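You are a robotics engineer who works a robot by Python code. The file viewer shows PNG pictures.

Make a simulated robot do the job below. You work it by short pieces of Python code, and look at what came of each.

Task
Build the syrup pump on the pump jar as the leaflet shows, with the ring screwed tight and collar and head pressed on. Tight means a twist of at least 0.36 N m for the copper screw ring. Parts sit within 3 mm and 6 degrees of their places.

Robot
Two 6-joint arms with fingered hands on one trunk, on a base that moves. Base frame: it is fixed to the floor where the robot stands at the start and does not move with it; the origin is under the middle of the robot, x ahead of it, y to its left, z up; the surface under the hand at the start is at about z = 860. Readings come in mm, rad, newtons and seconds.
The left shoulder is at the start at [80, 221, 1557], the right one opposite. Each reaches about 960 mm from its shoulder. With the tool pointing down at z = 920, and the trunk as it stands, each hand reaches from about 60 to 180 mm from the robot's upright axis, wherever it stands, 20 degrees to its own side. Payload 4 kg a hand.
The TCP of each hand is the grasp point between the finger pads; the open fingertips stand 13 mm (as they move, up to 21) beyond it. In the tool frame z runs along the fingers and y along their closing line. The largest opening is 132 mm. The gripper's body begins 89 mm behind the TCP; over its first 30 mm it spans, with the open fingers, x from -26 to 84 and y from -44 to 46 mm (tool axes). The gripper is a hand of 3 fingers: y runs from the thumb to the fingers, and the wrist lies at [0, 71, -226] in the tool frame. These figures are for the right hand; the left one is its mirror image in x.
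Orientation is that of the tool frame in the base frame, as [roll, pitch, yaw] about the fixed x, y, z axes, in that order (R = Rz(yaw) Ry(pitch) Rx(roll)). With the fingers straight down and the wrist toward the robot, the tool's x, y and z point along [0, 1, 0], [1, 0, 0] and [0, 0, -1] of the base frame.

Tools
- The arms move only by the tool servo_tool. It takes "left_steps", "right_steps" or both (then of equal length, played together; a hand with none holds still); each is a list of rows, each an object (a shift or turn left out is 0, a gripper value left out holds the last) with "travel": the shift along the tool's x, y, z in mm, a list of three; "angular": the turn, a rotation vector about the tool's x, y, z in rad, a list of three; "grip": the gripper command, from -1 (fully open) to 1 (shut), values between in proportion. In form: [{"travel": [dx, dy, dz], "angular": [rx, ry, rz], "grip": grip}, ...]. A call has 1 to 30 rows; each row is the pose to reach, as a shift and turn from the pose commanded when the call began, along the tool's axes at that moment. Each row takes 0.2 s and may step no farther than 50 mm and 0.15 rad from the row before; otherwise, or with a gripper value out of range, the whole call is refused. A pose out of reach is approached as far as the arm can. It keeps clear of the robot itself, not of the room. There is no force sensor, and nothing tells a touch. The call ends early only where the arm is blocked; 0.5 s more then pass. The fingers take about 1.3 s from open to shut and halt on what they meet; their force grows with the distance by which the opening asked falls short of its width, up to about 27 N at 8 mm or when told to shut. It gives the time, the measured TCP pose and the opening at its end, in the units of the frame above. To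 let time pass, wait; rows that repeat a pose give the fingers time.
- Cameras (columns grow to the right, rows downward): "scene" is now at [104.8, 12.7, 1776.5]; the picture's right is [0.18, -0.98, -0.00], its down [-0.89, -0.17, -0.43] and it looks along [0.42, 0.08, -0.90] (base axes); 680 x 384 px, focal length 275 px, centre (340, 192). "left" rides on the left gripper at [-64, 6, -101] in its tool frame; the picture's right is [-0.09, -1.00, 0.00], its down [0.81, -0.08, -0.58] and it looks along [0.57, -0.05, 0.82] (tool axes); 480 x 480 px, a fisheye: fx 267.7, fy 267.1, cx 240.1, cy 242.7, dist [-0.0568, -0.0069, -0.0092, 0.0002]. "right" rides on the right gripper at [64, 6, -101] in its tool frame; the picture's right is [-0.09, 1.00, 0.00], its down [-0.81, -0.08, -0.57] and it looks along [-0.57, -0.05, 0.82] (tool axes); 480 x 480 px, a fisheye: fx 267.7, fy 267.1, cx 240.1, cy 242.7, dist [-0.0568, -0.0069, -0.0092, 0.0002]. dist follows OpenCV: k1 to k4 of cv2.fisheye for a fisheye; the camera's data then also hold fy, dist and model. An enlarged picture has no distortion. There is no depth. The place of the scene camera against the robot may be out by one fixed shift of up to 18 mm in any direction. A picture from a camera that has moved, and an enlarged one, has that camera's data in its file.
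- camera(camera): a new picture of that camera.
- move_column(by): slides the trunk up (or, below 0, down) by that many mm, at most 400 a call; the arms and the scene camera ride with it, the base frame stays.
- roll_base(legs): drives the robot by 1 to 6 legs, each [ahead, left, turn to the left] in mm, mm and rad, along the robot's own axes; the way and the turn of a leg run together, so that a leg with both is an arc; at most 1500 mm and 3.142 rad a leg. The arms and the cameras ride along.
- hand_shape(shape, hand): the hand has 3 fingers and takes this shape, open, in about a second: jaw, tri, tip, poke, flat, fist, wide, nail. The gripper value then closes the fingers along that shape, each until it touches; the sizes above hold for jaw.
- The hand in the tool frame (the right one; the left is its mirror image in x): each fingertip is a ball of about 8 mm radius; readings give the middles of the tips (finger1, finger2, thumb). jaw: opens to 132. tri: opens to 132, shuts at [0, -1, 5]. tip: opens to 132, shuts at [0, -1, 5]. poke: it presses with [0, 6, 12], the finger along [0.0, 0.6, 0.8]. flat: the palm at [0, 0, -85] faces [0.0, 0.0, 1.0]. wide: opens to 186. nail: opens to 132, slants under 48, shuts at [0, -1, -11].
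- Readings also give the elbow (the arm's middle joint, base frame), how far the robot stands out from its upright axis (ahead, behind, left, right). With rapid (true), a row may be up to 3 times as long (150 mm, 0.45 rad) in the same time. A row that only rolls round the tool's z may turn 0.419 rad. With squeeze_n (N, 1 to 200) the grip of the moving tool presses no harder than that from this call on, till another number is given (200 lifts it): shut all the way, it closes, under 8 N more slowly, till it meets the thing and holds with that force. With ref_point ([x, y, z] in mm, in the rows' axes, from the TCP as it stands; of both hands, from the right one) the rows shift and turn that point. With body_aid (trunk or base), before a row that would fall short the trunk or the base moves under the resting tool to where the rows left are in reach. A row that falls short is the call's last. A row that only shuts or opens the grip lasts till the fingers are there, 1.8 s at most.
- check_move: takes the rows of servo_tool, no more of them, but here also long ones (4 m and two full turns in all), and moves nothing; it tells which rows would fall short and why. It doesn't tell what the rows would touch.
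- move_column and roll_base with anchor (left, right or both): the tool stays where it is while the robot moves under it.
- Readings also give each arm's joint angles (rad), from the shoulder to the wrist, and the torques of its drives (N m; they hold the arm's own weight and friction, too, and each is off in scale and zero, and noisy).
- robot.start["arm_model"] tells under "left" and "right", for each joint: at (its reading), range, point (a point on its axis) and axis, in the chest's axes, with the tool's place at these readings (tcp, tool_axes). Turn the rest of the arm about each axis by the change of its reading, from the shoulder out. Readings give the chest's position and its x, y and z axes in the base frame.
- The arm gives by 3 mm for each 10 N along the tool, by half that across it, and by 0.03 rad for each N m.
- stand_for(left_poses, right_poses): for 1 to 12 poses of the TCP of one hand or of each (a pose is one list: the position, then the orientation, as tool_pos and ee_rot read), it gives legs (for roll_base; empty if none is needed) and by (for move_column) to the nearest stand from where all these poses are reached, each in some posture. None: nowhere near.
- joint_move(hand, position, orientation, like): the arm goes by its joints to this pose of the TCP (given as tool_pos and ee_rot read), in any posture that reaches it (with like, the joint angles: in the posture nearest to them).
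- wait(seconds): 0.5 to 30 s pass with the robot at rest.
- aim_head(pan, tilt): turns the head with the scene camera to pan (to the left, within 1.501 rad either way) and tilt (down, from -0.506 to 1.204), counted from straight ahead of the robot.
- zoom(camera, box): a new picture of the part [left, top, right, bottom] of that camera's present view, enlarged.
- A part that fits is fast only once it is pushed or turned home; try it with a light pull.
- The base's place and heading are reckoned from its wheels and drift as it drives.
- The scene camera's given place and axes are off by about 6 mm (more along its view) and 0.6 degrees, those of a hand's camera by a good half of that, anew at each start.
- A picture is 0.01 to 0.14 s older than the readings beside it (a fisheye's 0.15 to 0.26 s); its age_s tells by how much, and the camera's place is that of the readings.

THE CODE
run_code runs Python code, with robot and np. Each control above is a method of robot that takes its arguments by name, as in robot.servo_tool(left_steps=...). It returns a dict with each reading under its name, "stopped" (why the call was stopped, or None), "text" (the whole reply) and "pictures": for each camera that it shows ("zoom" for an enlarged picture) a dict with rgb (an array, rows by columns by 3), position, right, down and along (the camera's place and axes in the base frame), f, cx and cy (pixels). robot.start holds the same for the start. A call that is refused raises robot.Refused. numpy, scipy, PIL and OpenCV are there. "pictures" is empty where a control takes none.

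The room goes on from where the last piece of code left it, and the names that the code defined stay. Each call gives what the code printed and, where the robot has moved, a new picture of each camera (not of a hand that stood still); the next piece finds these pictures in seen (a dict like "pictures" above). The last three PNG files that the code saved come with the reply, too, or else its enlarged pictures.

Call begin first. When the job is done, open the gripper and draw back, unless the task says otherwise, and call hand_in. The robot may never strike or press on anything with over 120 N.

Request:
begin()

```text
The code runs in /workdir/runs/start0.
t: 0.0
left_tool_pos: [442.6, 591.9, 942.3]
left_ee_rot: [-3.138, 0.0, 1.571]
left_gripper_width: 131.8
left_shape: jaw
left_fingertips: [[-12.0, 74.6, 4.7], [11.3, 75.1, 5.6], [0.3, -75.5, 4.4]]
left_joint angles: [0.714, 0.583, 0.0, 0.817, -0.464, -1.927, -0.759]
left_joint torques: [0.04, 17.61, -0.09, 7.4, -0.17, -0.23, -0.03]
left_elbow: [260.8, 376.3, 1264.7]
right_tool_pos: [423.0, -647.8, 942.5]
right_ee_rot: [-3.141, 0.0, 1.57]
right_gripper_width: 131.6
right_shape: jaw
right_fingertips: [[12.2, 74.1, 4.9], [-11.3, 73.9, 5.1], [-0.3, -75.1, 4.3]]
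right_joint angles: [0.805, 0.71, 0.0, 0.586, -0.494, -1.794, -0.792]
right_joint torques: [0.91, 18.87, 0.65, 5.68, 0.01, -0.72, 0.26]
right_elbow: [269.9, -416.2, 1298.5]
trunk travel left (down, up): [-809.0, 31.0]
robot x, y, heading: [-2.1, 2.3, 0.003]
stands out: [580.0, 290.0, 648.0, 703.0]
chest position: [3.9, 0.3, 1556.9]
chest axes: [[1.0, 0.0, -0.0026], [0.0, 1.0, 0.0002], [0.0026, -0.0002, 1.0]]
head pan, tilt: [0.183, 1.127]
at 0 s; pictures: scene, right, left
```

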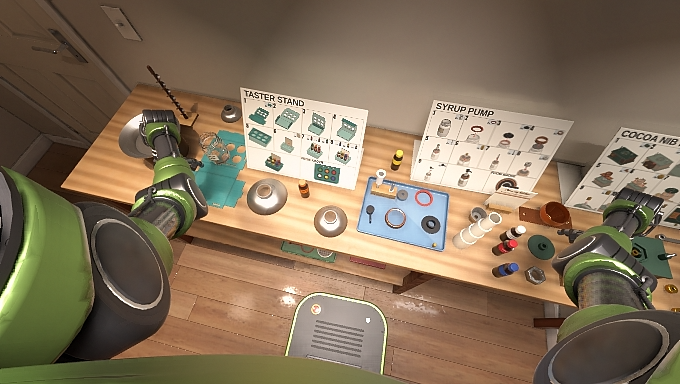

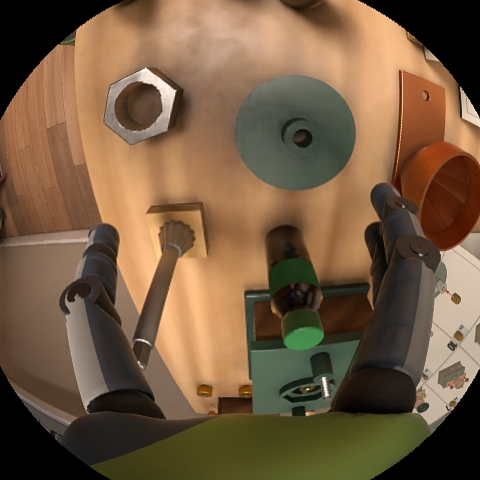

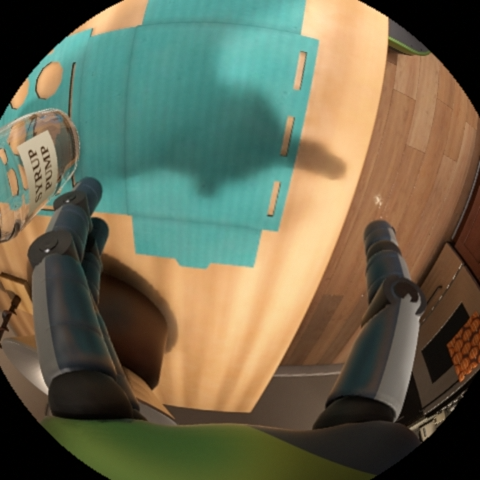

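```python
from PIL import Image
def save(p,name):
    Image.fromarray(p['rgb']).save(name)
r=robot.zoom(camera='scene',box=[405,90,585,200]); save(r['pictures']['zoom'],'a.png')
print(r['text'])
print({k:v for k,v in r['pictures']['zoom'].items() if k!='rgb'}, r['pictures']['zoom']['rgb'].shape)
r=robot.zoom(camera='scene',box=[345,160,465,260]); save(r['pictures']['zoom'],'b.png')
r=robot.zoom(camera='scene',box=[170,100,290,220]); save(r['pictures']['zoom'],'c.png')
print(robot.start.keys()); print(robot.start['arm_model'])
```

```text
3.49 times; it has an f, cx and cy of its own
{'position': array([ 104.8,   12.7, 1776.5]), 'right': array([ 1.827e-01, -9.832e-01, -7.000e-04]), 'down': array([-0.8896, -0.165 , -0.4259]), 'along': array([ 0.4186,  0.0784, -0.9048]), 'f': 959.8, 'cx': -201.1, 'cy': 356.1, 'age_s': 0.046} (384, 680, 3)
dict_keys(['stopped', 'text', 't', 'left_tool_pos', 'left_ee_rot', 'left_gripper_width', 'left_shape', 'left_fingertips', 'left_joint angles', 'left_joint torques', 'left_elbow', 'right_tool_pos', 'right_ee_rot', 'right_gripper_width', 'right_shape', 'right_fingertips', 'right_joint angles', 'right_joint torques', 'right_elbow', 'trunk travel left (down, up)', 'robot x, y, heading', 'stands out', 'chest position', 'chest axes', 'head pan, tilt', 'pictures', 'arm_model'])
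{'left': {'at': [0.71297, 0.58311, 0.0, 0.81769, -0.46408, -1.92667, -0.75835], 'range': [[-1.8675, 1.8675], [-1.15192, 2.16421], [0.0, 0.0], [0.03491, 2.56563], [-2.86234, 2.86234], [-2.00713, 2.00713], [-3.00197, 3.00197]], 'point': [[75.6, 221.1, 103.9], [75.9, 221.1, 0.3], [123.0, 261.6, -93.5], [256.8, 376.8, -291.4], [333.7, 443.2, -347.1], [507.2, 593.1, -386.0], [462.4, 593.1, -439.9]], 'axis': [[-0.0026, 0.0002, 1.0], [0.6541, -0.7564, 0.0019], [0.0, 0.0, 0.0], [0.6541, -0.7564, 0.0019], [-0.7459, -0.6447, 0.1674], [0.5288, -0.726, -0.4396], [0.6395, 0.0002, 0.7688]], 'slides': [False, False, False, False, False, False, False], 'tcp': [437.4, 593.1, -612.0], 'tool_axes': [[-0.0001, 1.0, -0.0002], [1.0, 0.0001, 0.0043], [0.0043, -0.0002, -1.0]]}, 'right': {'at': [0.80407, 0.71122, 0.0, 0.5873, -0.49358, -1.79507, -0.79168], 'range': [[-1.8675, 1.8675], [-1.15192, 2.16421], [0.0, 0.0], [0.03491, 2.56563], [-2.86234, 2.86234], [-2.00713, 2.00713], [-3.00197, 3.00197]], 'point': [[75.6, -220.5, 104.0], [75.9, -220.5, 0.4], [127.1, -273.4, -84.7], [266.3, -417.6, -258.4], [332.6, -486.1, -324.2], [488.1, -647.5, -386.3], [443.4, -647.5, -440.2]], 'axis': [[0.0026, -0.0002, -1.0], [-0.7202, -0.6938, -0.0018], [0.0, 0.0, 0.0], [-0.7202, -0.6938, -0.0018], [0.6689, -0.6937, -0.2671], [-0.547, -0.7027, 0.455], [-0.6395, 0.0, -0.7688]], 'slides': [False, False, False, False, False, False, False], 'tcp': [418.4, -647.5, -612.3], 'tool_axes': [[0.0, 1.0, 0.0], [1.0, 0.0, 0.0043], [0.0043, 0.0, -1.0]]}}
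at 0 s; pictures: a.png, b.png, c.png
```

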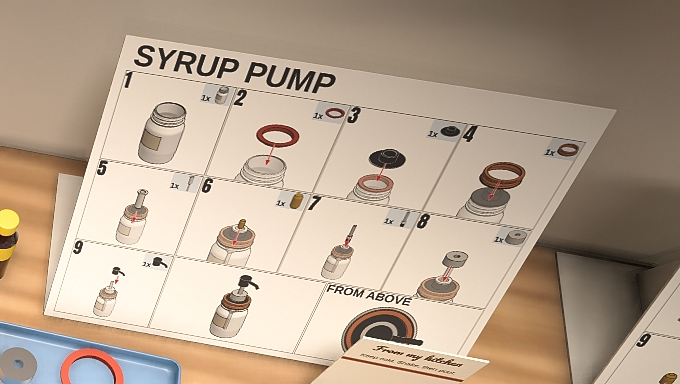

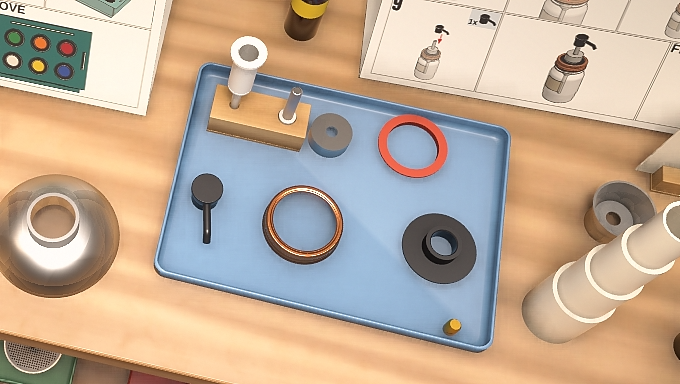

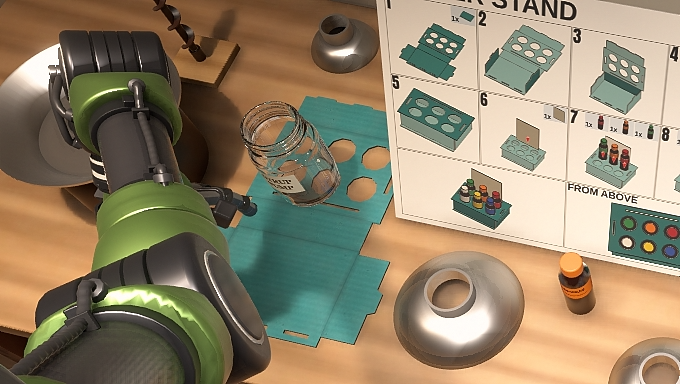

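```python
def zs(cam,box,name,up=1):
    r=robot.zoom(camera=cam,box=box); p=r['pictures']['zoom']
    im=Image.fromarray(p['rgb'])
    if up!=1: im=im.resize((int(im.width*up),int(im.height*up)),Image.LANCZOS)
    im.save(name); return p
zs('scene',[420,105,510,156],'a.png',2)
zs('scene',[485,112,575,163],'b.png',2)
zs('scene',[410,135,500,195],'c.png',2)
```

```text
at 0 s; pictures: a.png, b.png, c.png
```

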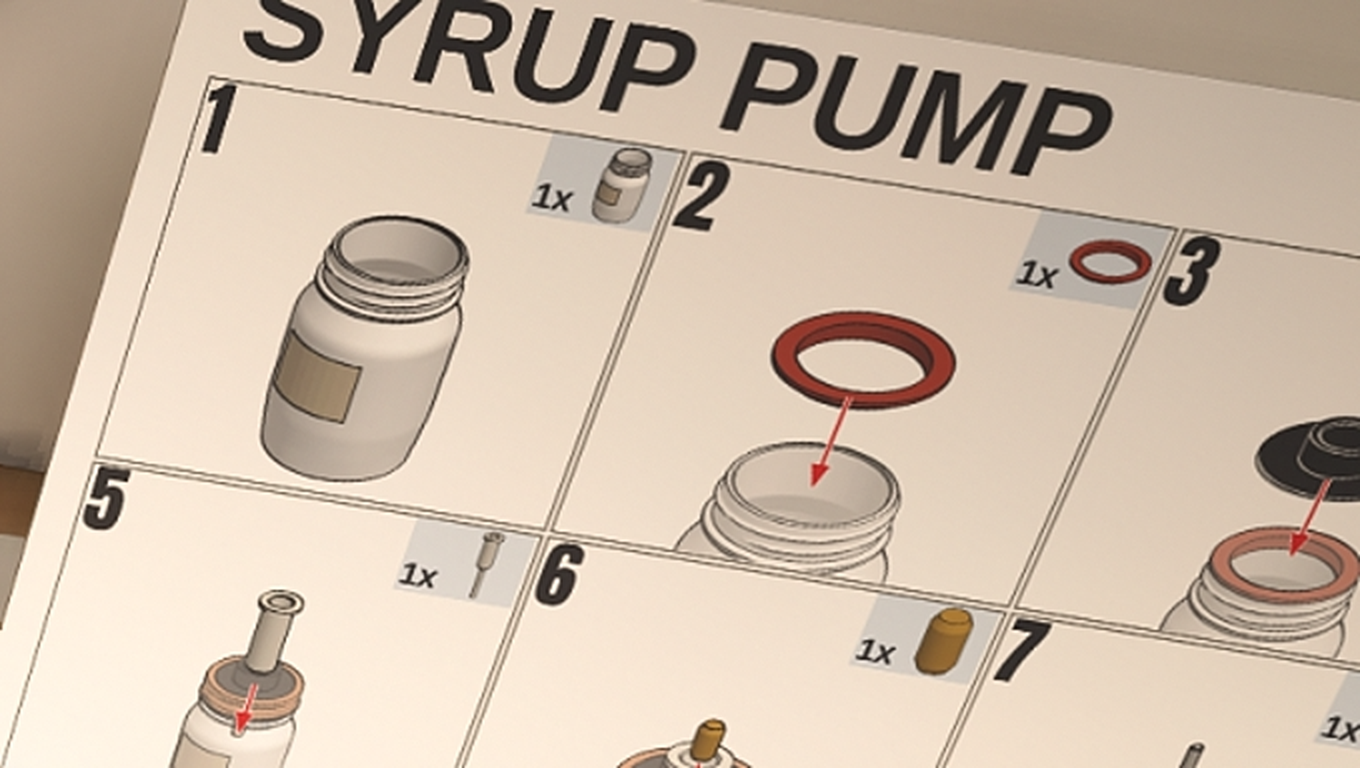

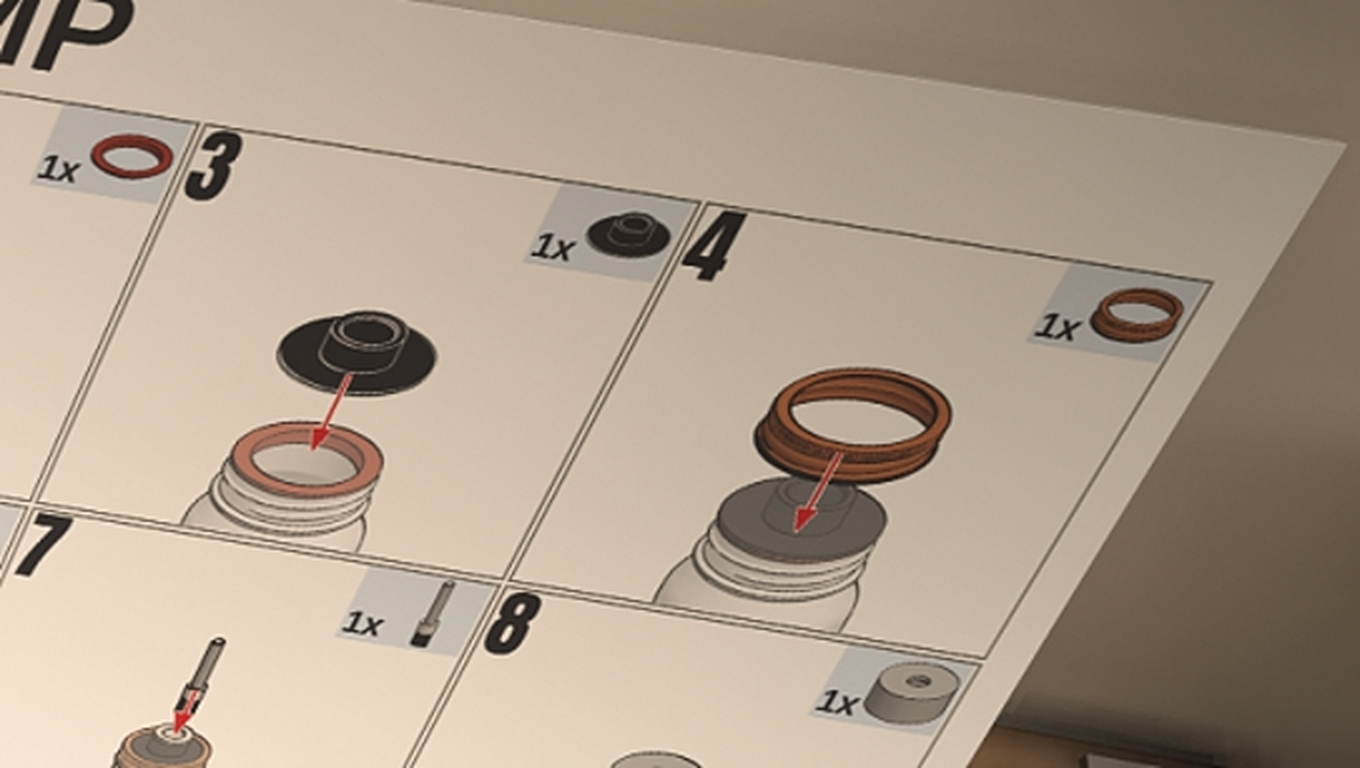

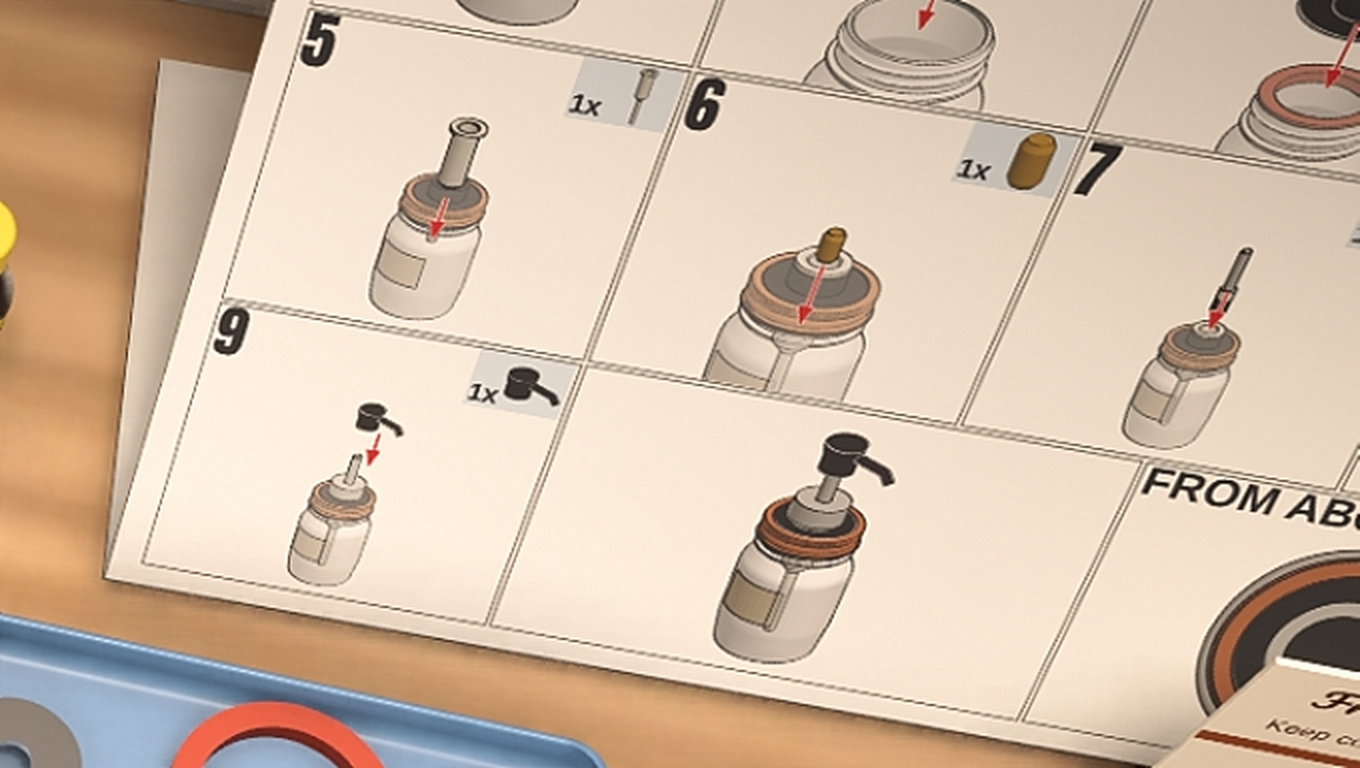

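```python
zs('scene',[465,145,555,205],'a.png',2)
zs('scene',[440,175,560,290],'b.png',2)
zs('scene',[355,163,430,215],'c.png',2)
```

```text
at 0 s; pictures: a.png, b.png, c.png
```

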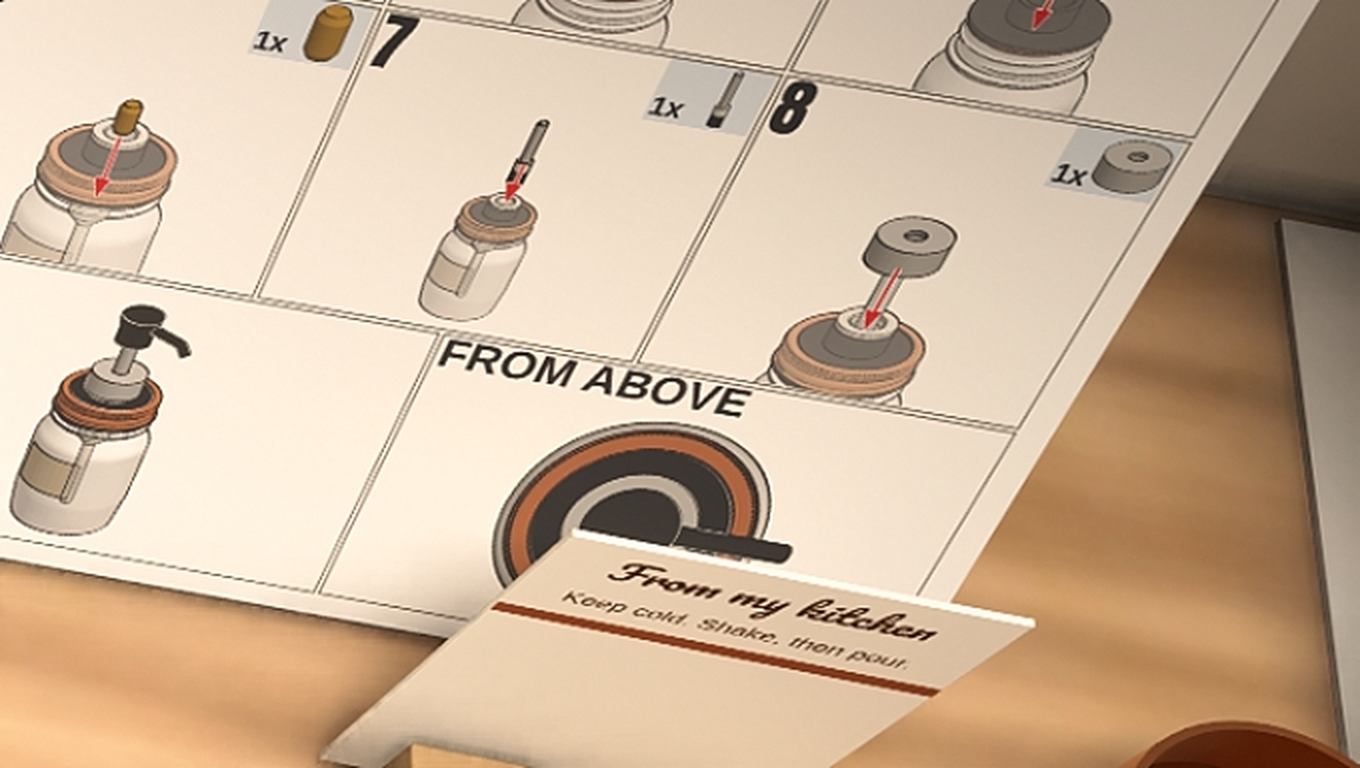

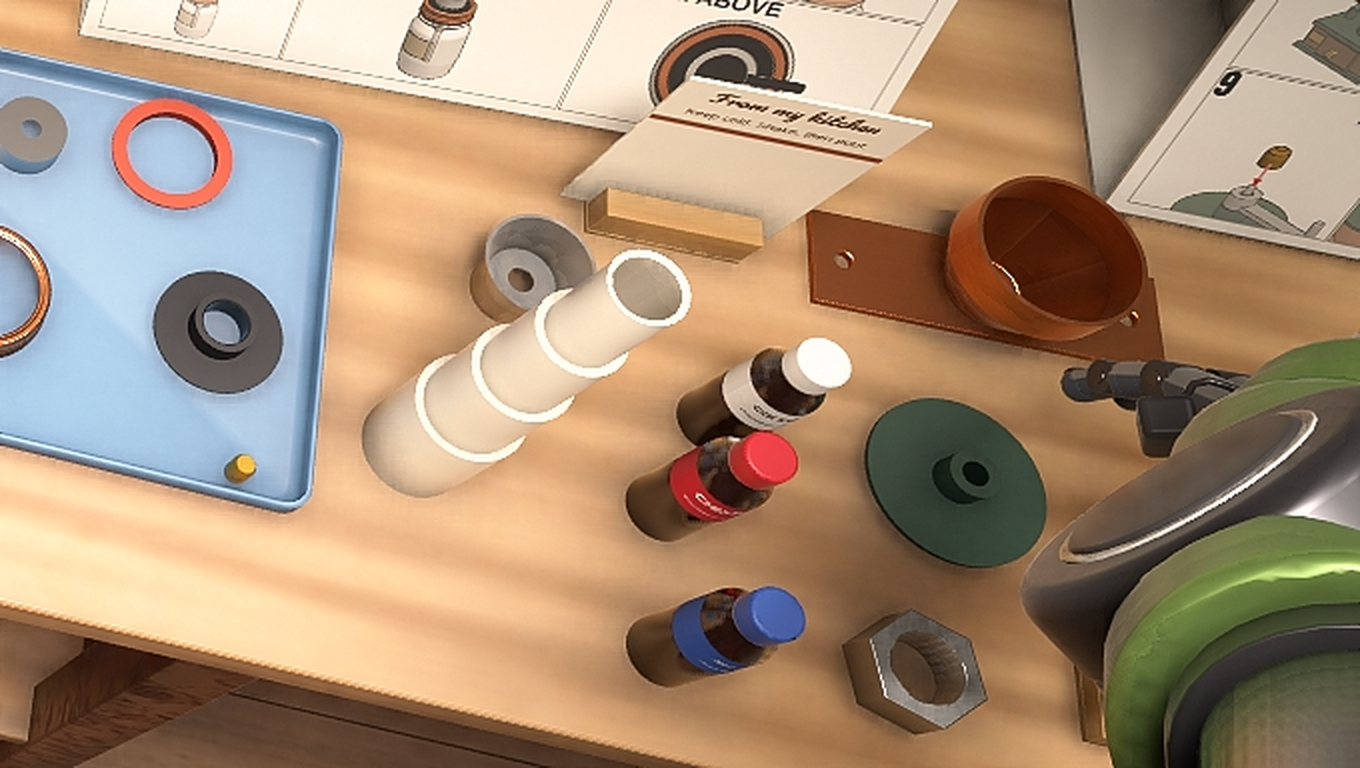

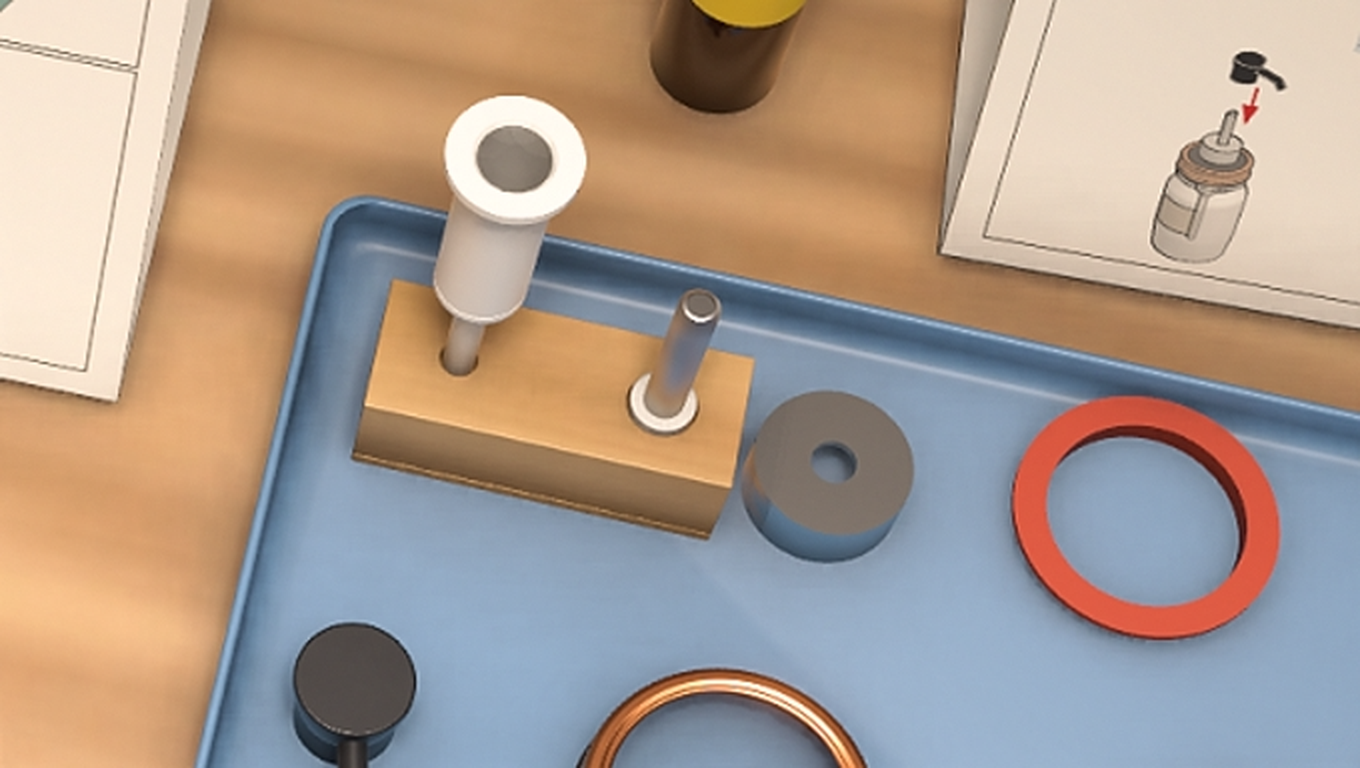

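```python
import cv2, json
from scipy.spatial.transform import Rotation as Rot
np.set_printoptions(precision=2,suppress=True,linewidth=160)
def ray(p,u,v):
    if 'dist' in p and p.get('dist') is not None and p.get('model','')!='pinhole':
        K=np.array([[p['f'],0,p['cx']],[0,p.get('fy',p['f']),p['cy']],[0,0,1.]])
        xd=(u-p['cx'])/p['f']; yd=(v-p['cy'])/p.get('fy',p['f'])
        td=np.hypot(xd,yd); k=p['dist']; t=td
        for _ in range(30):
            t-= (t*(1+k[0]*t**2+k[1]*t**4+k[2]*t**6+k[3]*t**8)-td)/(1+3*k[0]*t**2+5*k[1]*t**4+7*k[2]*t**6+9*k[3]*t**8)
        s=np.sin(t)/max(td,1e-9); d=np.array([xd*s,yd*s,np.cos(t)])
    else:
        d=np.array([(u-p['cx'])/p['f'],(v-p['cy'])/p['f'],1.])
    d=d[0]*np.array(p['right'])+d[1]*np.array(p['down'])+d[2]*np.array(p['along'])
    return d/np.linalg.norm(d)
def onz(p,u,v,z):
    d=ray(p,u,v); o=np.array(p['position']); return o+d*(z-o[2])/d[2]
def proj(p,X):
    X=np.atleast_2d(np.array(X,float))-np.array(p['position'])
    c=np.stack([X@np.array(p['right']),X@np.array(p['down']),X@np.array(p['along'])],1)
    if 'dist' in p and p.get('dist') is not None:
        r=np.hypot(c[:,0],c[:,1]); t=np.arctan2(r,c[:,2]); k=p['dist']
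        td=t*(1+k[0]*t**2+k[1]*t**4+k[2]*t**6+k[3]*t**8)
        return np.stack([p['cx']+p['f']*td*c[:,0]/np.maximum(r,1e-9),p['cy']+p.get('fy',p['f'])*td*c[:,1]/np.maximum(r,1e-9)],1)
    return np.stack([p['cx']+p['f']*c[:,0]/c[:,2],p['cy']+p['f']*c[:,1]/c[:,2]],1)
S=robot.start['pictures']['scene']
for k in ['scene','left','right']: print({a:b for a,b in robot.start['pictures'][k].items() if a!='rgb'})
for n,(u,v,z) in dict(jarbase=(221,158,861),gasket=(424,198,868),lid=(431,225,866),ring=(395,217,878),head=(370,209,885),collar=(402,194,885),brass=(434.5,245,880),body=(380.6,174,965),plunger=(393,185,930),
  trayFL=(357,232,870),trayFR=(443,251,870),trayBL=(369,176,870),trayBR=(449,193,870),funnel1=(267,198,860),funnel2=(331,222,860),orange=(305,193,860),tube=(463,240,860),edge1=(62,188,860),edge2=(560,302,860),edge3=(300,244,860),
  leaf1a=(245,167,860),leaf1b=(355,190,860),leaf2a=(411,180,860),yellow=(395,166,860)).items():
    print(n,onz(S,u,v,z))
```

```text
{'position': array([ 104.8,   12.7, 1776.5]), 'right': array([ 0.18, -0.98, -0.  ]), 'down': array([-0.89, -0.17, -0.43]), 'along': array([ 0.42,  0.08, -0.9 ]), 'f': 275.0, 'cx': 340.0, 'cy': 192.0, 'age_s': 0.046}
{'position': array([ 449.1,  528.3, 1042.7]), 'right': array([-1.  , -0.09,  0.  ]), 'down': array([-0.07,  0.81,  0.58]), 'along': array([-0.06,  0.57, -0.82]), 'f': 267.7, 'cx': 240.1, 'cy': 242.7, 'fy': 267.1, 'dist': array([-0.06, -0.01, -0.01,  0.  ]), 'model': 'fisheye', 'age_s': 0.23}
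{'position': array([ 431.2, -584.2, 1043.7]), 'right': array([ 1. , -0.1,  0. ]), 'down': array([-0.08, -0.81,  0.58]), 'along': array([-0.05, -0.57, -0.82]), 'f': 267.7, 'cx': 240.1, 'cy': 242.7, 'fy': 267.1, 'dist': array([-0.06, -0.01, -0.01,  0.  ]), 'model': 'fisheye', 'age_s': 0.232}
jarbase [587.92 576.14 861.  ]
gasket [ 556.91 -211.39  868.  ]
lid [ 459.33 -241.32  866.  ]
ring [ 461.16 -114.16  878.  ]
head [471.98 -24.69 885.  ]
collar [ 549.86 -129.13  885.  ]
brass [ 386.28 -251.82  880.  ]
body [570.96 -39.08 965.  ]
plunger [555.89 -88.5  930.  ]
trayFL [386.56   6.72 870.  ]
trayFR [ 374.24 -283.2   870.  ]
trayBL [609.12  -3.45 870.  ]
trayBR [ 592.51 -299.16  870.  ]
funnel1 [456.49 349.45 860.  ]
funnel2 [408.85 101.9  860.  ]
orange [501.34 217.93 860.  ]
tube [ 427.66 -352.38  860.  ]
edge1 [ 356.76 1109.69  860.  ]
edge2 [ 282.8  -646.87  860.  ]
edge3 [313.   189.64 860.  ]
leaf1a [566.69 471.09 860.  ]
leaf1b [546.96  39.1  860.  ]
leaf2a [ 626.53 -161.26  860.  ]
yellow [676.37 -96.09 860.  ]
at 0 s; pictures: none, as the robot has not moved
```

```python
import time
AM=robot.start['arm_model']
def RR(rpy): return Rot.from_euler('xyz',rpy).as_matrix()
def rpy(R): return Rot.from_matrix(R).as_euler('xyz')
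def fk(hand,q,pts=False):
    m=AM[hand]; R=np.eye(3); t=np.zeros(3); P=[]
    for i in range(7):
        a=np.array(m['axis'][i]); p=np.array(m['point'][i]); P.append(R@p+t)
        if np.linalg.norm(a)<.5: continue
        Ri=Rot.from_rotvec(a/np.linalg.norm(a)*(q[i]-m['at'][i])).as_matrix()
        t=t+R@(p-Ri@p); R=R@Ri
    T=np.array(m['tool_axes']).T
    if pts: return R@np.array(m['tcp'])+t,R@T,np.array(P)
    return R@np.array(m['tcp'])+t,R@T
st=robot.start
for h in ['left','right']:
    p,R=fk(h,st[h+'_joint angles']); C=np.array(st['chest axes']).T
    print(C@p+np.array(st['chest position']), rpy(C@R))
    p,R,P=fk(h,[0]*7,True); print(p,R,P)
print([a for a in dir(robot) if not a.startswith('_')])
zs('scene',[190,120,245,175],'a.png',2)
zs('scene',[385,180,460,255],'b.png',2)
zs('scene',[230,170,370,260],'c.png',2)
```

```text
[439.06 593.58 943.65] [3.14 0.   1.57]
[ 169.26  220.91 -934.89] [[-0.    0.76  0.64]
 [ 1.    0.   -0.  ]
 [-0.    0.64 -0.76]] [[  75.6   221.1   103.9 ]
 [  75.91  221.07    0.3 ]
 [  76.2   221.05 -112.2 ]
 [ 114.81  220.98 -374.59]
 [  77.19  220.98 -484.18]
 [  77.83  220.92 -716.74]
 [  78.04  220.9  -786.83]]
[ 419.58 -646.73  942.34] [ 3.14 -0.    1.57]
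[ 169.15 -220.62 -934.71] [[ 0.    0.76  0.64]
 [ 1.    0.   -0.  ]
 [-0.    0.64 -0.76]] [[  75.6  -220.5   104.  ]
 [  75.88 -220.48    0.4 ]
 [  76.17 -220.48 -112.12]
 [ 114.79 -220.62 -374.52]
 [  77.12 -220.53 -484.06]
 [  77.69 -220.66 -716.62]
 [  77.94 -220.6  -786.64]]
['Refused', 'start']
at 0 s; pictures: a.png, b.png, c.png
```

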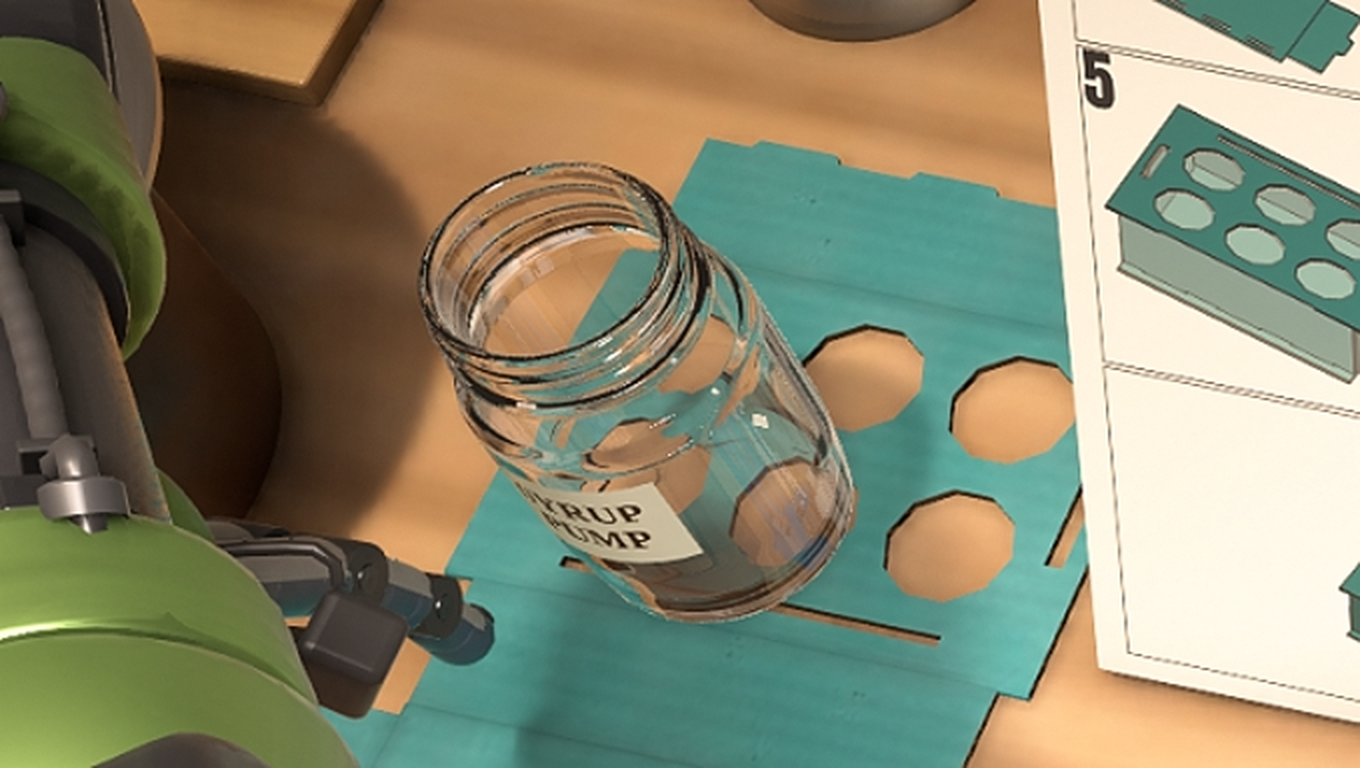

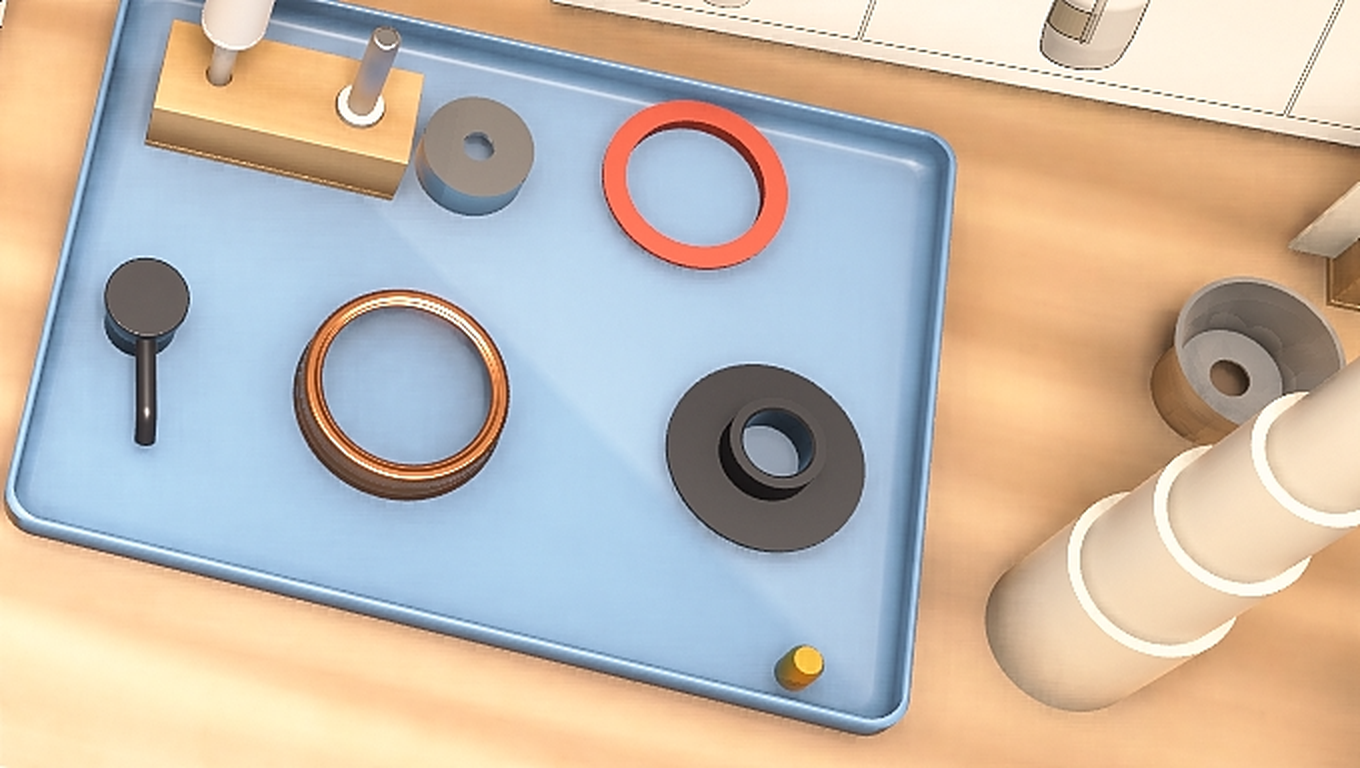

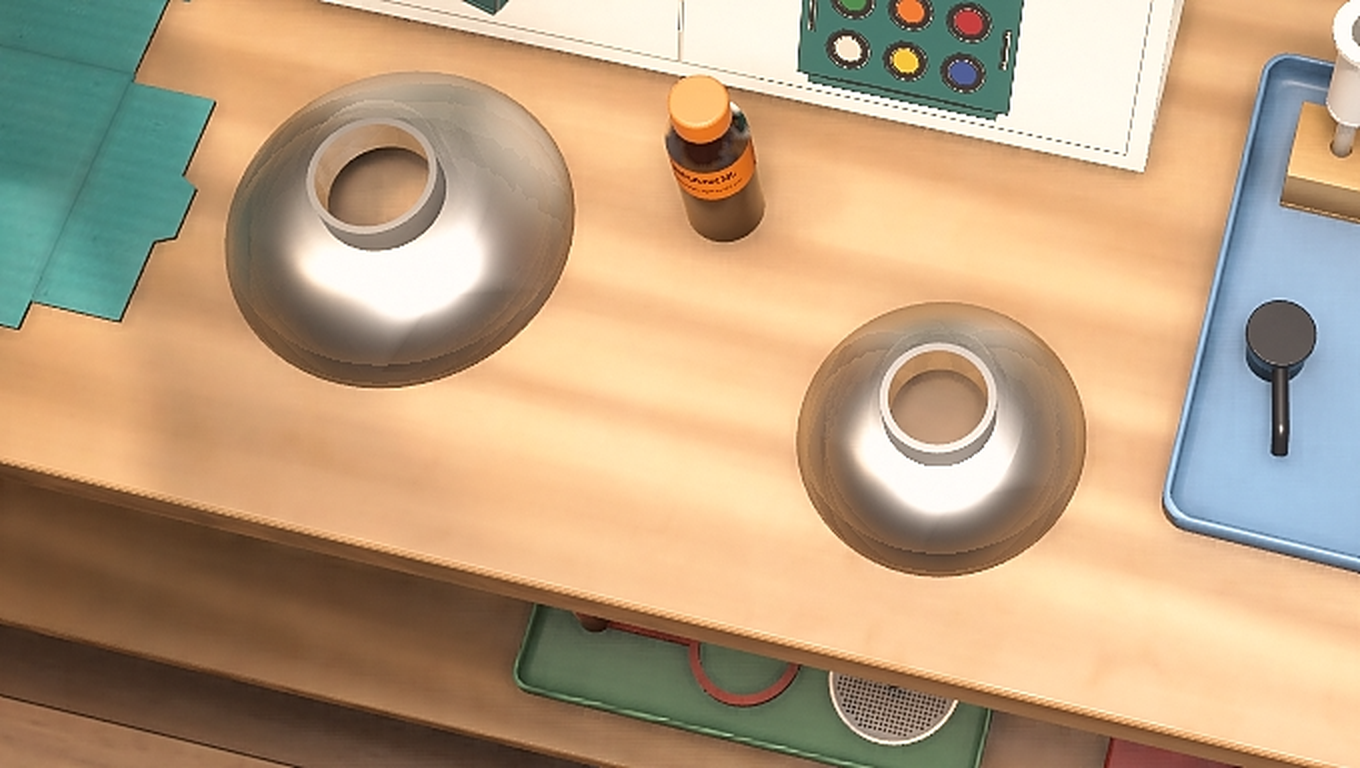

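```python
from scipy.optimize import least_squares
IDX=[0,1,3,4,5,6]
def ik(hand,p,R,chest,q0=None,C=np.eye(3),tries=1):
    m=AM[hand]; lo=np.array(m['range'])[IDX,0]; hi=np.array(m['range'])[IDX,1]
    pc=C.T@(np.array(p)-np.array(chest)); Rc=C.T@R
    def f(x):
        q=np.zeros(7); q[IDX]=x; a,B=fk(hand,q)
        return np.r_[(a-pc)/200,Rot.from_matrix(B@Rc.T).as_rotvec()]
    out=[]
    rng=np.random.default_rng(0)
    for t in range(tries):
        x0=np.array(q0)[IDX] if (q0 is not None and t==0) else rng.uniform(lo,hi)
        s=least_squares(f,np.clip(x0,lo+1e-4,hi-1e-4),bounds=(lo,hi),max_nfev=40)
        if s.cost<1e-6:
            q=np.zeros(7); q[IDX]=s.x
            if not any(np.abs(q-o).max()<.02 for o in out): out.append(q)
    return out
def Rdown(yaw_deg):
    # tool z down, tool y pointing along heading yaw_deg
    a=np.radians(yaw_deg); y=np.array([np.cos(a),np.sin(a),0]); z=np.array([0,0,-1.]); return np.stack([np.cross(y,z),y,z],1)
t0=time.time()
for p in [(380,230,1000),(560,-210,875),(390,-250,875)]:
  for ch in [1557]:
    print(p,ch)
    for yaw in range(0,360,30):
        print('  ',yaw,[np.round(q[IDX],2).tolist() for q in ik('right',p,Rdown(yaw),(4,100,ch-100),tries=4)])
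print(time.time()-t0)
```

```text
(380, 230, 1000) 1557
   0 []
   30 []
   60 []
   90 []
   120 []
   150 [[-1.02, 0.26, 1.79, 2.4, 1.91, 1.23]]
   180 [[-0.99, 0.17, 1.9, 2.57, 1.63, 0.83]]
   210 [[-0.92, 0.11, 1.98, -0.25, -1.44, -2.79]]
   240 []
   270 [[-0.75, 0.15, 1.93, -2.65, 1.56, -0.69]]
   300 []
   330 []
(560, -210, 875) 1557
   0 []
   30 []
   60 []
   90 []
   120 [[0.06, 0.17, 1.53, -0.59, -1.31, -2.12]]
   150 [[0.13, 0.11, 1.61, 2.86, 1.07, 0.45]]
   180 []
   210 [[0.29, 0.15, 1.56, -2.62, 1.23, -0.87]]
   240 [[0.33, 0.24, 1.44, -2.46, 1.53, -1.35]]
   270 [[0.32, 0.34, 1.29, -2.46, 1.82, -1.78]]
   300 []
   330 []
(390, -250, 875) 1557
   0 []
   30 []
   60 []
   90 [[0.19, -0.18, 1.91, -0.68, -1.58, -1.82]]
   120 [[0.24, -0.27, 1.99, -0.51, -1.24, -2.29]]
   150 []
   180 [[0.5, -0.29, 2.01, -2.79, 1.11, -0.56]]
   210 [[0.59, -0.22, 1.95, -2.52, 1.41, -1.11]]
   240 [[0.61, -0.13, 1.86, -2.43, 1.75, -1.53]]
   270 []
   300 []
   330 []
17.918673038482666
at 0 s; pictures: none, as the robot has not moved
```

```python
def rot(a,t):
    a=np.array(a,float); a=a/np.linalg.norm(a); K=np.array([[0,-a[2],a[1]],[a[2],0,-a[0]],[-a[1],a[0],0]])
    return np.eye(3)+np.sin(t)*K+(1-np.cos(t))*K@K
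Z0={}
for h in ['left','right']:
    m=AM[h]; R=np.eye(3); A=[]
    for i in range(7):
        a=np.array(m['axis'][i]); A.append(R@a)
        if np.linalg.norm(a)>.5: R=R@rot(a,-m['at'][i])
    p,T,P=fk(h,[0]*7,True); Z0[h]=dict(A=np.round(A),P=P,T=T,w=T.T@(P[5]-p))
    print(h,np.round(A),Z0[h]['w'])
def wrap(a): return (a+np.pi)%(2*np.pi)-np.pi
def ik(hand,p,R,chest,C=np.eye(3),lim=True):
    z=Z0[hand]; A=z['A']; P=z['P']; rg=np.array(AM[hand]['range'])
    pc=C.T@(np.array(p,float)-np.array(chest)); Rc=C.T@R
    w=pc+Rc@z['w']-P[1]
    u=(P[3]-P[1])[[0,2]]; v=(P[5]-P[3])[[0,2]]; l1=np.linalg.norm(u); l2=np.linalg.norm(v)
    out=[]
    for sg in (1,-1):
        q1=np.arctan2(sg*w[1],sg*w[0])*A[0][2]; r=sg*np.hypot(w[0],w[1]); d=np.hypot(r,w[2])
        c=(d*d-l1*l1-l2*l2)/(2*l1*l2)
        if abs(c)>1: continue
        au=np.arctan2(u[0],-u[1]); av=np.arctan2(v[0],-v[1]); e=np.arccos(c)
        q4=e-(av-au); q2=np.arctan2(r,-w[2])-np.arctan2(l2*np.sin(e),l1+l2*np.cos(e))-au
        R3=rot(A[0],q1)@rot(A[1],q2)@rot(A[3],q4); M=R3.T@Rc@z['T'].T
        a,b,g=Rot.from_matrix(M).as_euler('ZYZ')
        for (aa,bb,gg) in [(a,b,g),(a+np.pi,-b,g+np.pi)]:
            q=np.array([q1,q2,0,q4,wrap(aa)*A[4][2],bb*A[5][1],wrap(gg)*A[6][2]])
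            mg=np.minimum(q-rg[:,0],rg[:,1]-q)[IDX].min()
            if mg>0 or not lim: out.append((q,mg))
    return out
for h in ['left','right']:
    print(ik(h,st[h+'_tool_pos'],RR(st[h+'_ee_rot']),st['chest position'],np.array(st['chest axes']).T), st[h+'_joint angles'])
def yawmap(hand,p,chest):
    o={1:[], -1:[]}
    for yaw in range(0,360,10):
        for q,mg in ik(hand,p,Rdown(yaw),chest):
            if mg>.05: o[int(np.sign(q[5]))].append(yaw)
    return o
for chest in [(4,0,1557),(4,100,1557),(4,150,1557),(4,150,1450)]:
  print(chest)
  for p in [(380,230,990),(380,230,1090),(560,-210,875),(390,-250,875),(570,-40,1060)]:
    print('  ',p,yawmap('right',p,chest))
```

```text
left [[-0.  0.  1.]
 [ 0. -1.  0.]
 [ 0.  0.  0.]
 [ 0. -1.  0.]
 [-0.  0.  1.]
 [ 0. -1.  0.]
 [-0.  0.  1.]] [  -0.03   70.77 -225.7 ]
right [[ 0. -0. -1.]
 [ 0. -1.  0.]
 [ 0.  0.  0.]
 [ 0. -1.  0.]
 [ 0. -0. -1.]
 [ 0. -1.  0.]
 [ 0. -0. -1.]] [  -0.07   70.7  -225.68]
[(array([ 0.7 ,  0.59,  0.  ,  0.79, -0.46, -1.92, -0.74]), np.float64(0.08685919525510499)), (array([0.7 , 0.59, 0.  , 0.79, 2.68, 1.92, 2.4 ]), np.float64(0.08685919525510499))] [0.714, 0.583, 0.0, 0.817, -0.464, -1.927, -0.759]
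[(array([ 0.8 ,  0.73,  0.  ,  0.54, -0.49, -1.78, -0.78]), np.float64(0.2283067217193553)), (array([0.8 , 0.73, 0.  , 0.54, 2.65, 1.78, 2.36]), np.float64(0.21170221157929214))] [0.805, 0.71, 0.0, 0.586, -0.494, -1.794, -0.792]
(4, 0, 1557)
   (380, 230, 990) {1: [0, 120, 130, 140, 150, 160, 170, 180, 190, 200, 210, 260, 270, 280, 290, 300, 310, 320, 330, 340, 350], -1: [0, 120, 130, 140, 150, 160, 170, 180, 190, 200, 210, 220, 250, 260, 270, 280, 290, 300, 310, 320, 330, 340, 350]}
   (380, 230, 1090) {1: [140, 150, 160, 170, 180, 190, 200, 210, 270, 280, 290, 300, 310, 320, 330], -1: [140, 150, 160, 170, 180, 190, 200, 210, 220, 250, 260, 270, 280, 290, 300, 310, 320, 330]}
   (560, -210, 875) {1: [40, 50, 60, 70, 80, 90, 100, 110, 120, 130, 140, 150, 160, 200, 210, 220, 230, 240, 250, 260, 270, 280, 290, 300, 310, 320], -1: [0, 10, 20, 30, 40, 50, 60, 70, 80, 90, 100, 110, 120, 130, 140, 150, 160, 170, 190, 200, 210, 220, 230, 240, 250, 260, 270, 280, 290, 300, 310, 320, 330, 340, 350]}
   (390, -250, 875) {1: [50, 60, 70, 80, 90, 100, 110, 120, 130, 140, 150, 200, 210, 220, 230, 240, 250, 260, 270, 280, 290, 300], -1: [50, 60, 70, 80, 90, 100, 110, 120, 130, 140, 150, 160, 190, 200, 210, 220, 230, 240, 250, 260, 270, 280, 290, 300]}
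   (570, -40, 1060) {1: [110, 120, 130, 140, 150, 160, 170, 230, 240, 250, 260, 270, 280, 290, 300], -1: [110, 120, 130, 140, 150, 160, 170, 180, 190, 210, 220, 230, 240, 250, 260, 270, 280, 290, 300]}
(4, 100, 1557)
   (380, 230, 990) {1: [130, 140, 150, 160, 170, 180, 190, 200, 260, 270, 280, 290, 300, 310, 320, 330], -1: [130, 140, 150, 160, 170, 180, 190, 200, 210, 220, 240, 250, 260, 270, 280, 290, 300, 310, 320, 330]}
   (380, 230, 1090) {1: [150, 160, 170, 180, 190, 200, 260, 270, 280, 290, 300, 310], -1: [150, 160, 170, 180, 190, 200, 210, 240, 250, 260, 270, 280, 290, 300, 310]}
   (560, -210, 875) {1: [30, 40, 50, 60, 70, 80, 90, 100, 110, 120, 130, 140, 150, 190, 200, 210, 220, 230, 240, 250, 260, 270, 280, 290, 300, 310], -1: [10, 20, 30, 40, 50, 60, 70, 80, 90, 100, 110, 120, 130, 140, 150, 160, 180, 190, 200, 210, 220, 230, 240, 250, 260, 270, 280, 290, 300, 310, 320, 330]}
   (390, -250, 875) {1: [30, 40, 50, 60, 70, 80, 90, 100, 110, 120, 130, 140, 180, 190, 200, 210, 220, 230, 240, 250, 260, 270, 280], -1: [30, 40, 50, 60, 70, 80, 90, 100, 110, 120, 130, 140, 150, 170, 180, 190, 200, 210, 220, 230, 240, 250, 260, 270, 280]}
   (570, -40, 1060) {1: [100, 110, 120, 130, 140, 150, 160, 220, 230, 240, 250, 260, 270, 280], -1: [100, 110, 120, 130, 140, 150, 160, 170, 200, 210, 220, 230, 240, 250, 260, 270, 280]}
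(4, 150, 1557)
   (380, 230, 990) {1: [130, 140, 150, 160, 170, 180, 190, 200, 250, 260, 270, 280, 290, 300, 310, 320], -1: [130, 140, 150, 160, 170, 180, 190, 200, 210, 240, 250, 260, 270, 280, 290, 300, 310, 320]}
   (380, 230, 1090) {1: [150, 160, 170, 180, 190, 260, 270, 280, 290, 300], -1: [150, 160, 170, 180, 190, 200, 210, 240, 250, 260, 270, 280, 290, 300]}
   (560, -210, 875) {1: [30, 40, 50, 60, 70, 80, 90, 100, 110, 120, 130, 140, 190, 200, 210, 220, 230, 240, 250, 260, 270, 280, 290, 300], -1: [30, 40, 50, 60, 70, 80, 90, 100, 110, 120, 130, 140, 150, 170, 180, 190, 200, 210, 220, 230, 240, 250, 260, 270, 280, 290, 300]}
   (390, -250, 875) {1: [20, 30, 40, 50, 60, 70, 80, 90, 100, 110, 120, 130, 170, 180, 190, 200, 210, 220, 230, 240, 250, 260, 270, 280], -1: [20, 30, 40, 50, 60, 70, 80, 90, 100, 110, 120, 130, 140, 160, 170, 180, 190, 200, 210, 220, 230, 240, 250, 260, 270, 280]}
   (570, -40, 1060) {1: [90, 100, 110, 120, 130, 140, 150, 210, 220, 230, 240, 250, 260, 270], -1: [90, 100, 110, 120, 130, 140, 150, 160, 170, 200, 210, 220, 230, 240, 250, 260, 270]}
(4, 150, 1450)
   (380, 230, 990) {1: [150, 160, 170, 180, 190, 260, 270, 280, 290, 300], -1: [150, 160, 170, 180, 190, 200, 210, 240, 250, 260, 270, 280, 290, 300]}
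   (380, 230, 1090) {1: [170, 180, 190, 200, 250, 260, 270, 280], -1: [170, 180, 190, 200, 210, 240, 250, 260, 270, 280]}
   (560, -210, 875) {1: [50, 60, 70, 80, 90, 100, 110, 120, 130, 140, 190, 200, 210, 220, 230, 240, 250, 260, 270], -1: [50, 60, 70, 80, 90, 100, 110, 120, 130, 140, 150, 180, 190, 200, 210, 220, 230, 240, 250, 260, 270]}
   (390, -250, 875) {1: [50, 60, 70, 80, 90, 100, 110, 120, 180, 190, 200, 210, 220, 230, 240, 250], -1: [50, 60, 70, 80, 90, 100, 110, 120, 130, 140, 160, 170, 180, 190, 200, 210, 220, 230, 240, 250]}
   (570, -40, 1060) {1: [110, 120, 130, 140, 150, 210, 220, 230, 240, 250], -1: [110, 120, 130, 140, 150, 160, 170, 200, 210, 220, 230, 240, 250]}
at 0 s; pictures: none, as the robot has not moved
```

```python
def height(p,base,u,v):
    d=ray(p,u,v); o=np.array(p['position']); t=((np.array(base[:2])-o[:2])@d[:2])/(d[:2]@d[:2]); return o+t*d
print('tube',height(S,(428,-352),494,219))
print('jar',height(S,(588,576),209,141))
print('orange',height(S,(501,218),303,184))
print('yellow',height(S,(676,-96),399,153))
print('body',height(S,(556,-38),380.6,174))
for z in (1050,1100,1150,1200):
    print(z,'leaf1',onz(S,241,88,z),onz(S,368,110,z),'leaf2',onz(S,433,100,z),onz(S,573,121,z))
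print(onz(S,411,180,860),onz(S,245,167,860),onz(S,355,190,860))
ims=[]
for pan,tilt in [(0.9,0.9),(0,0.75),(-0.8,0.9)]:
    r=robot.aim_head(pan=pan,tilt=tilt); p=robot.camera(camera='scene')['pictures']['scene']; ims.append(p)
for i,p in enumerate(ims): save(p,'abc'[i]+'.png')
r=robot.aim_head(pan=0.3,tilt=1.127); print(r['text'])
```

```text
tube [ 428.31 -351.72 1069.88]
jar [588.72 575.38 972.01]
orange [501.8  216.44 932.84]
yellow [676.35 -94.12 949.9 ]
body [556.06 -37.42 990.93]
1050 leaf1 [ 778.32  496.15 1050.  ] [ 760.87   38.38 1050.  ] leaf2 [ 846.01 -176.8  1050.  ] [ 838.28 -637.63 1050.  ]
1100 leaf1 [ 731.96  462.88 1100.  ] [ 715.72   36.61 1100.  ] leaf2 [ 795.   -163.75 1100.  ] [ 787.8  -592.87 1100.  ]
1150 leaf1 [ 685.61  429.61 1150.  ] [ 670.56   34.84 1150.  ] leaf2 [ 743.99 -150.71 1150.  ] [ 737.32 -548.12 1150.  ]
1200 leaf1 [ 639.26  396.33 1200.  ] [ 625.41   33.08 1200.  ] leaf2 [ 692.98 -137.67 1200.  ] [ 686.84 -503.36 1200.  ]
[ 626.53 -161.26  860.  ] [566.69 471.09 860.  ] [546.96  39.1  860.  ]
t: 6.3
left_tool_pos: [442.8, 591.7, 942.6]
left_ee_rot: [-3.138, 0.0, 1.571]
left_gripper_width: 131.8
left_shape: jaw
left_fingertips: [[-12.0, 74.6, 4.7], [11.3, 75.1, 5.6], [0.3, -75.5, 4.4]]
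left_joint angles: [0.712, 0.583, 0.0, 0.819, -0.464, -1.929, -0.757]
left_joint torques: [-0.06, 17.62, -0.17, 7.23, -0.18, -0.26, -0.04]
left_elbow: [260.8, 376.3, 1264.7]
right_tool_pos: [423.0, -647.8, 942.4]
right_ee_rot: [-3.141, 0.0, 1.57]
right_gripper_width: 131.6
right_shape: jaw
right_fingertips: [[12.2, 74.1, 4.9], [-11.3, 73.9, 5.1], [-0.3, -75.1, 4.3]]
right_joint angles: [0.805, 0.712, 0.0, 0.585, -0.494, -1.794, -0.791]
right_joint torques: [0.46, 19.63, 0.81, 5.74, -0.02, -0.71, 0.26]
right_elbow: [269.9, -416.2, 1298.5]
trunk travel left (down, up): [-809.0, 31.0]
robot x, y, heading: [-2.1, 2.3, 0.003]
stands out: [581.0, 290.0, 647.0, 703.0]
chest position: [3.9, 0.3, 1556.9]
chest axes: [[1.0, 0.0, -0.0027], [0.0, 1.0, 0.0002], [0.0027, -0.0002, 1.0]]
head pan, tilt: [0.298, 1.126]
at 6 s; pictures: scene, a.png, b.png, c.png
```

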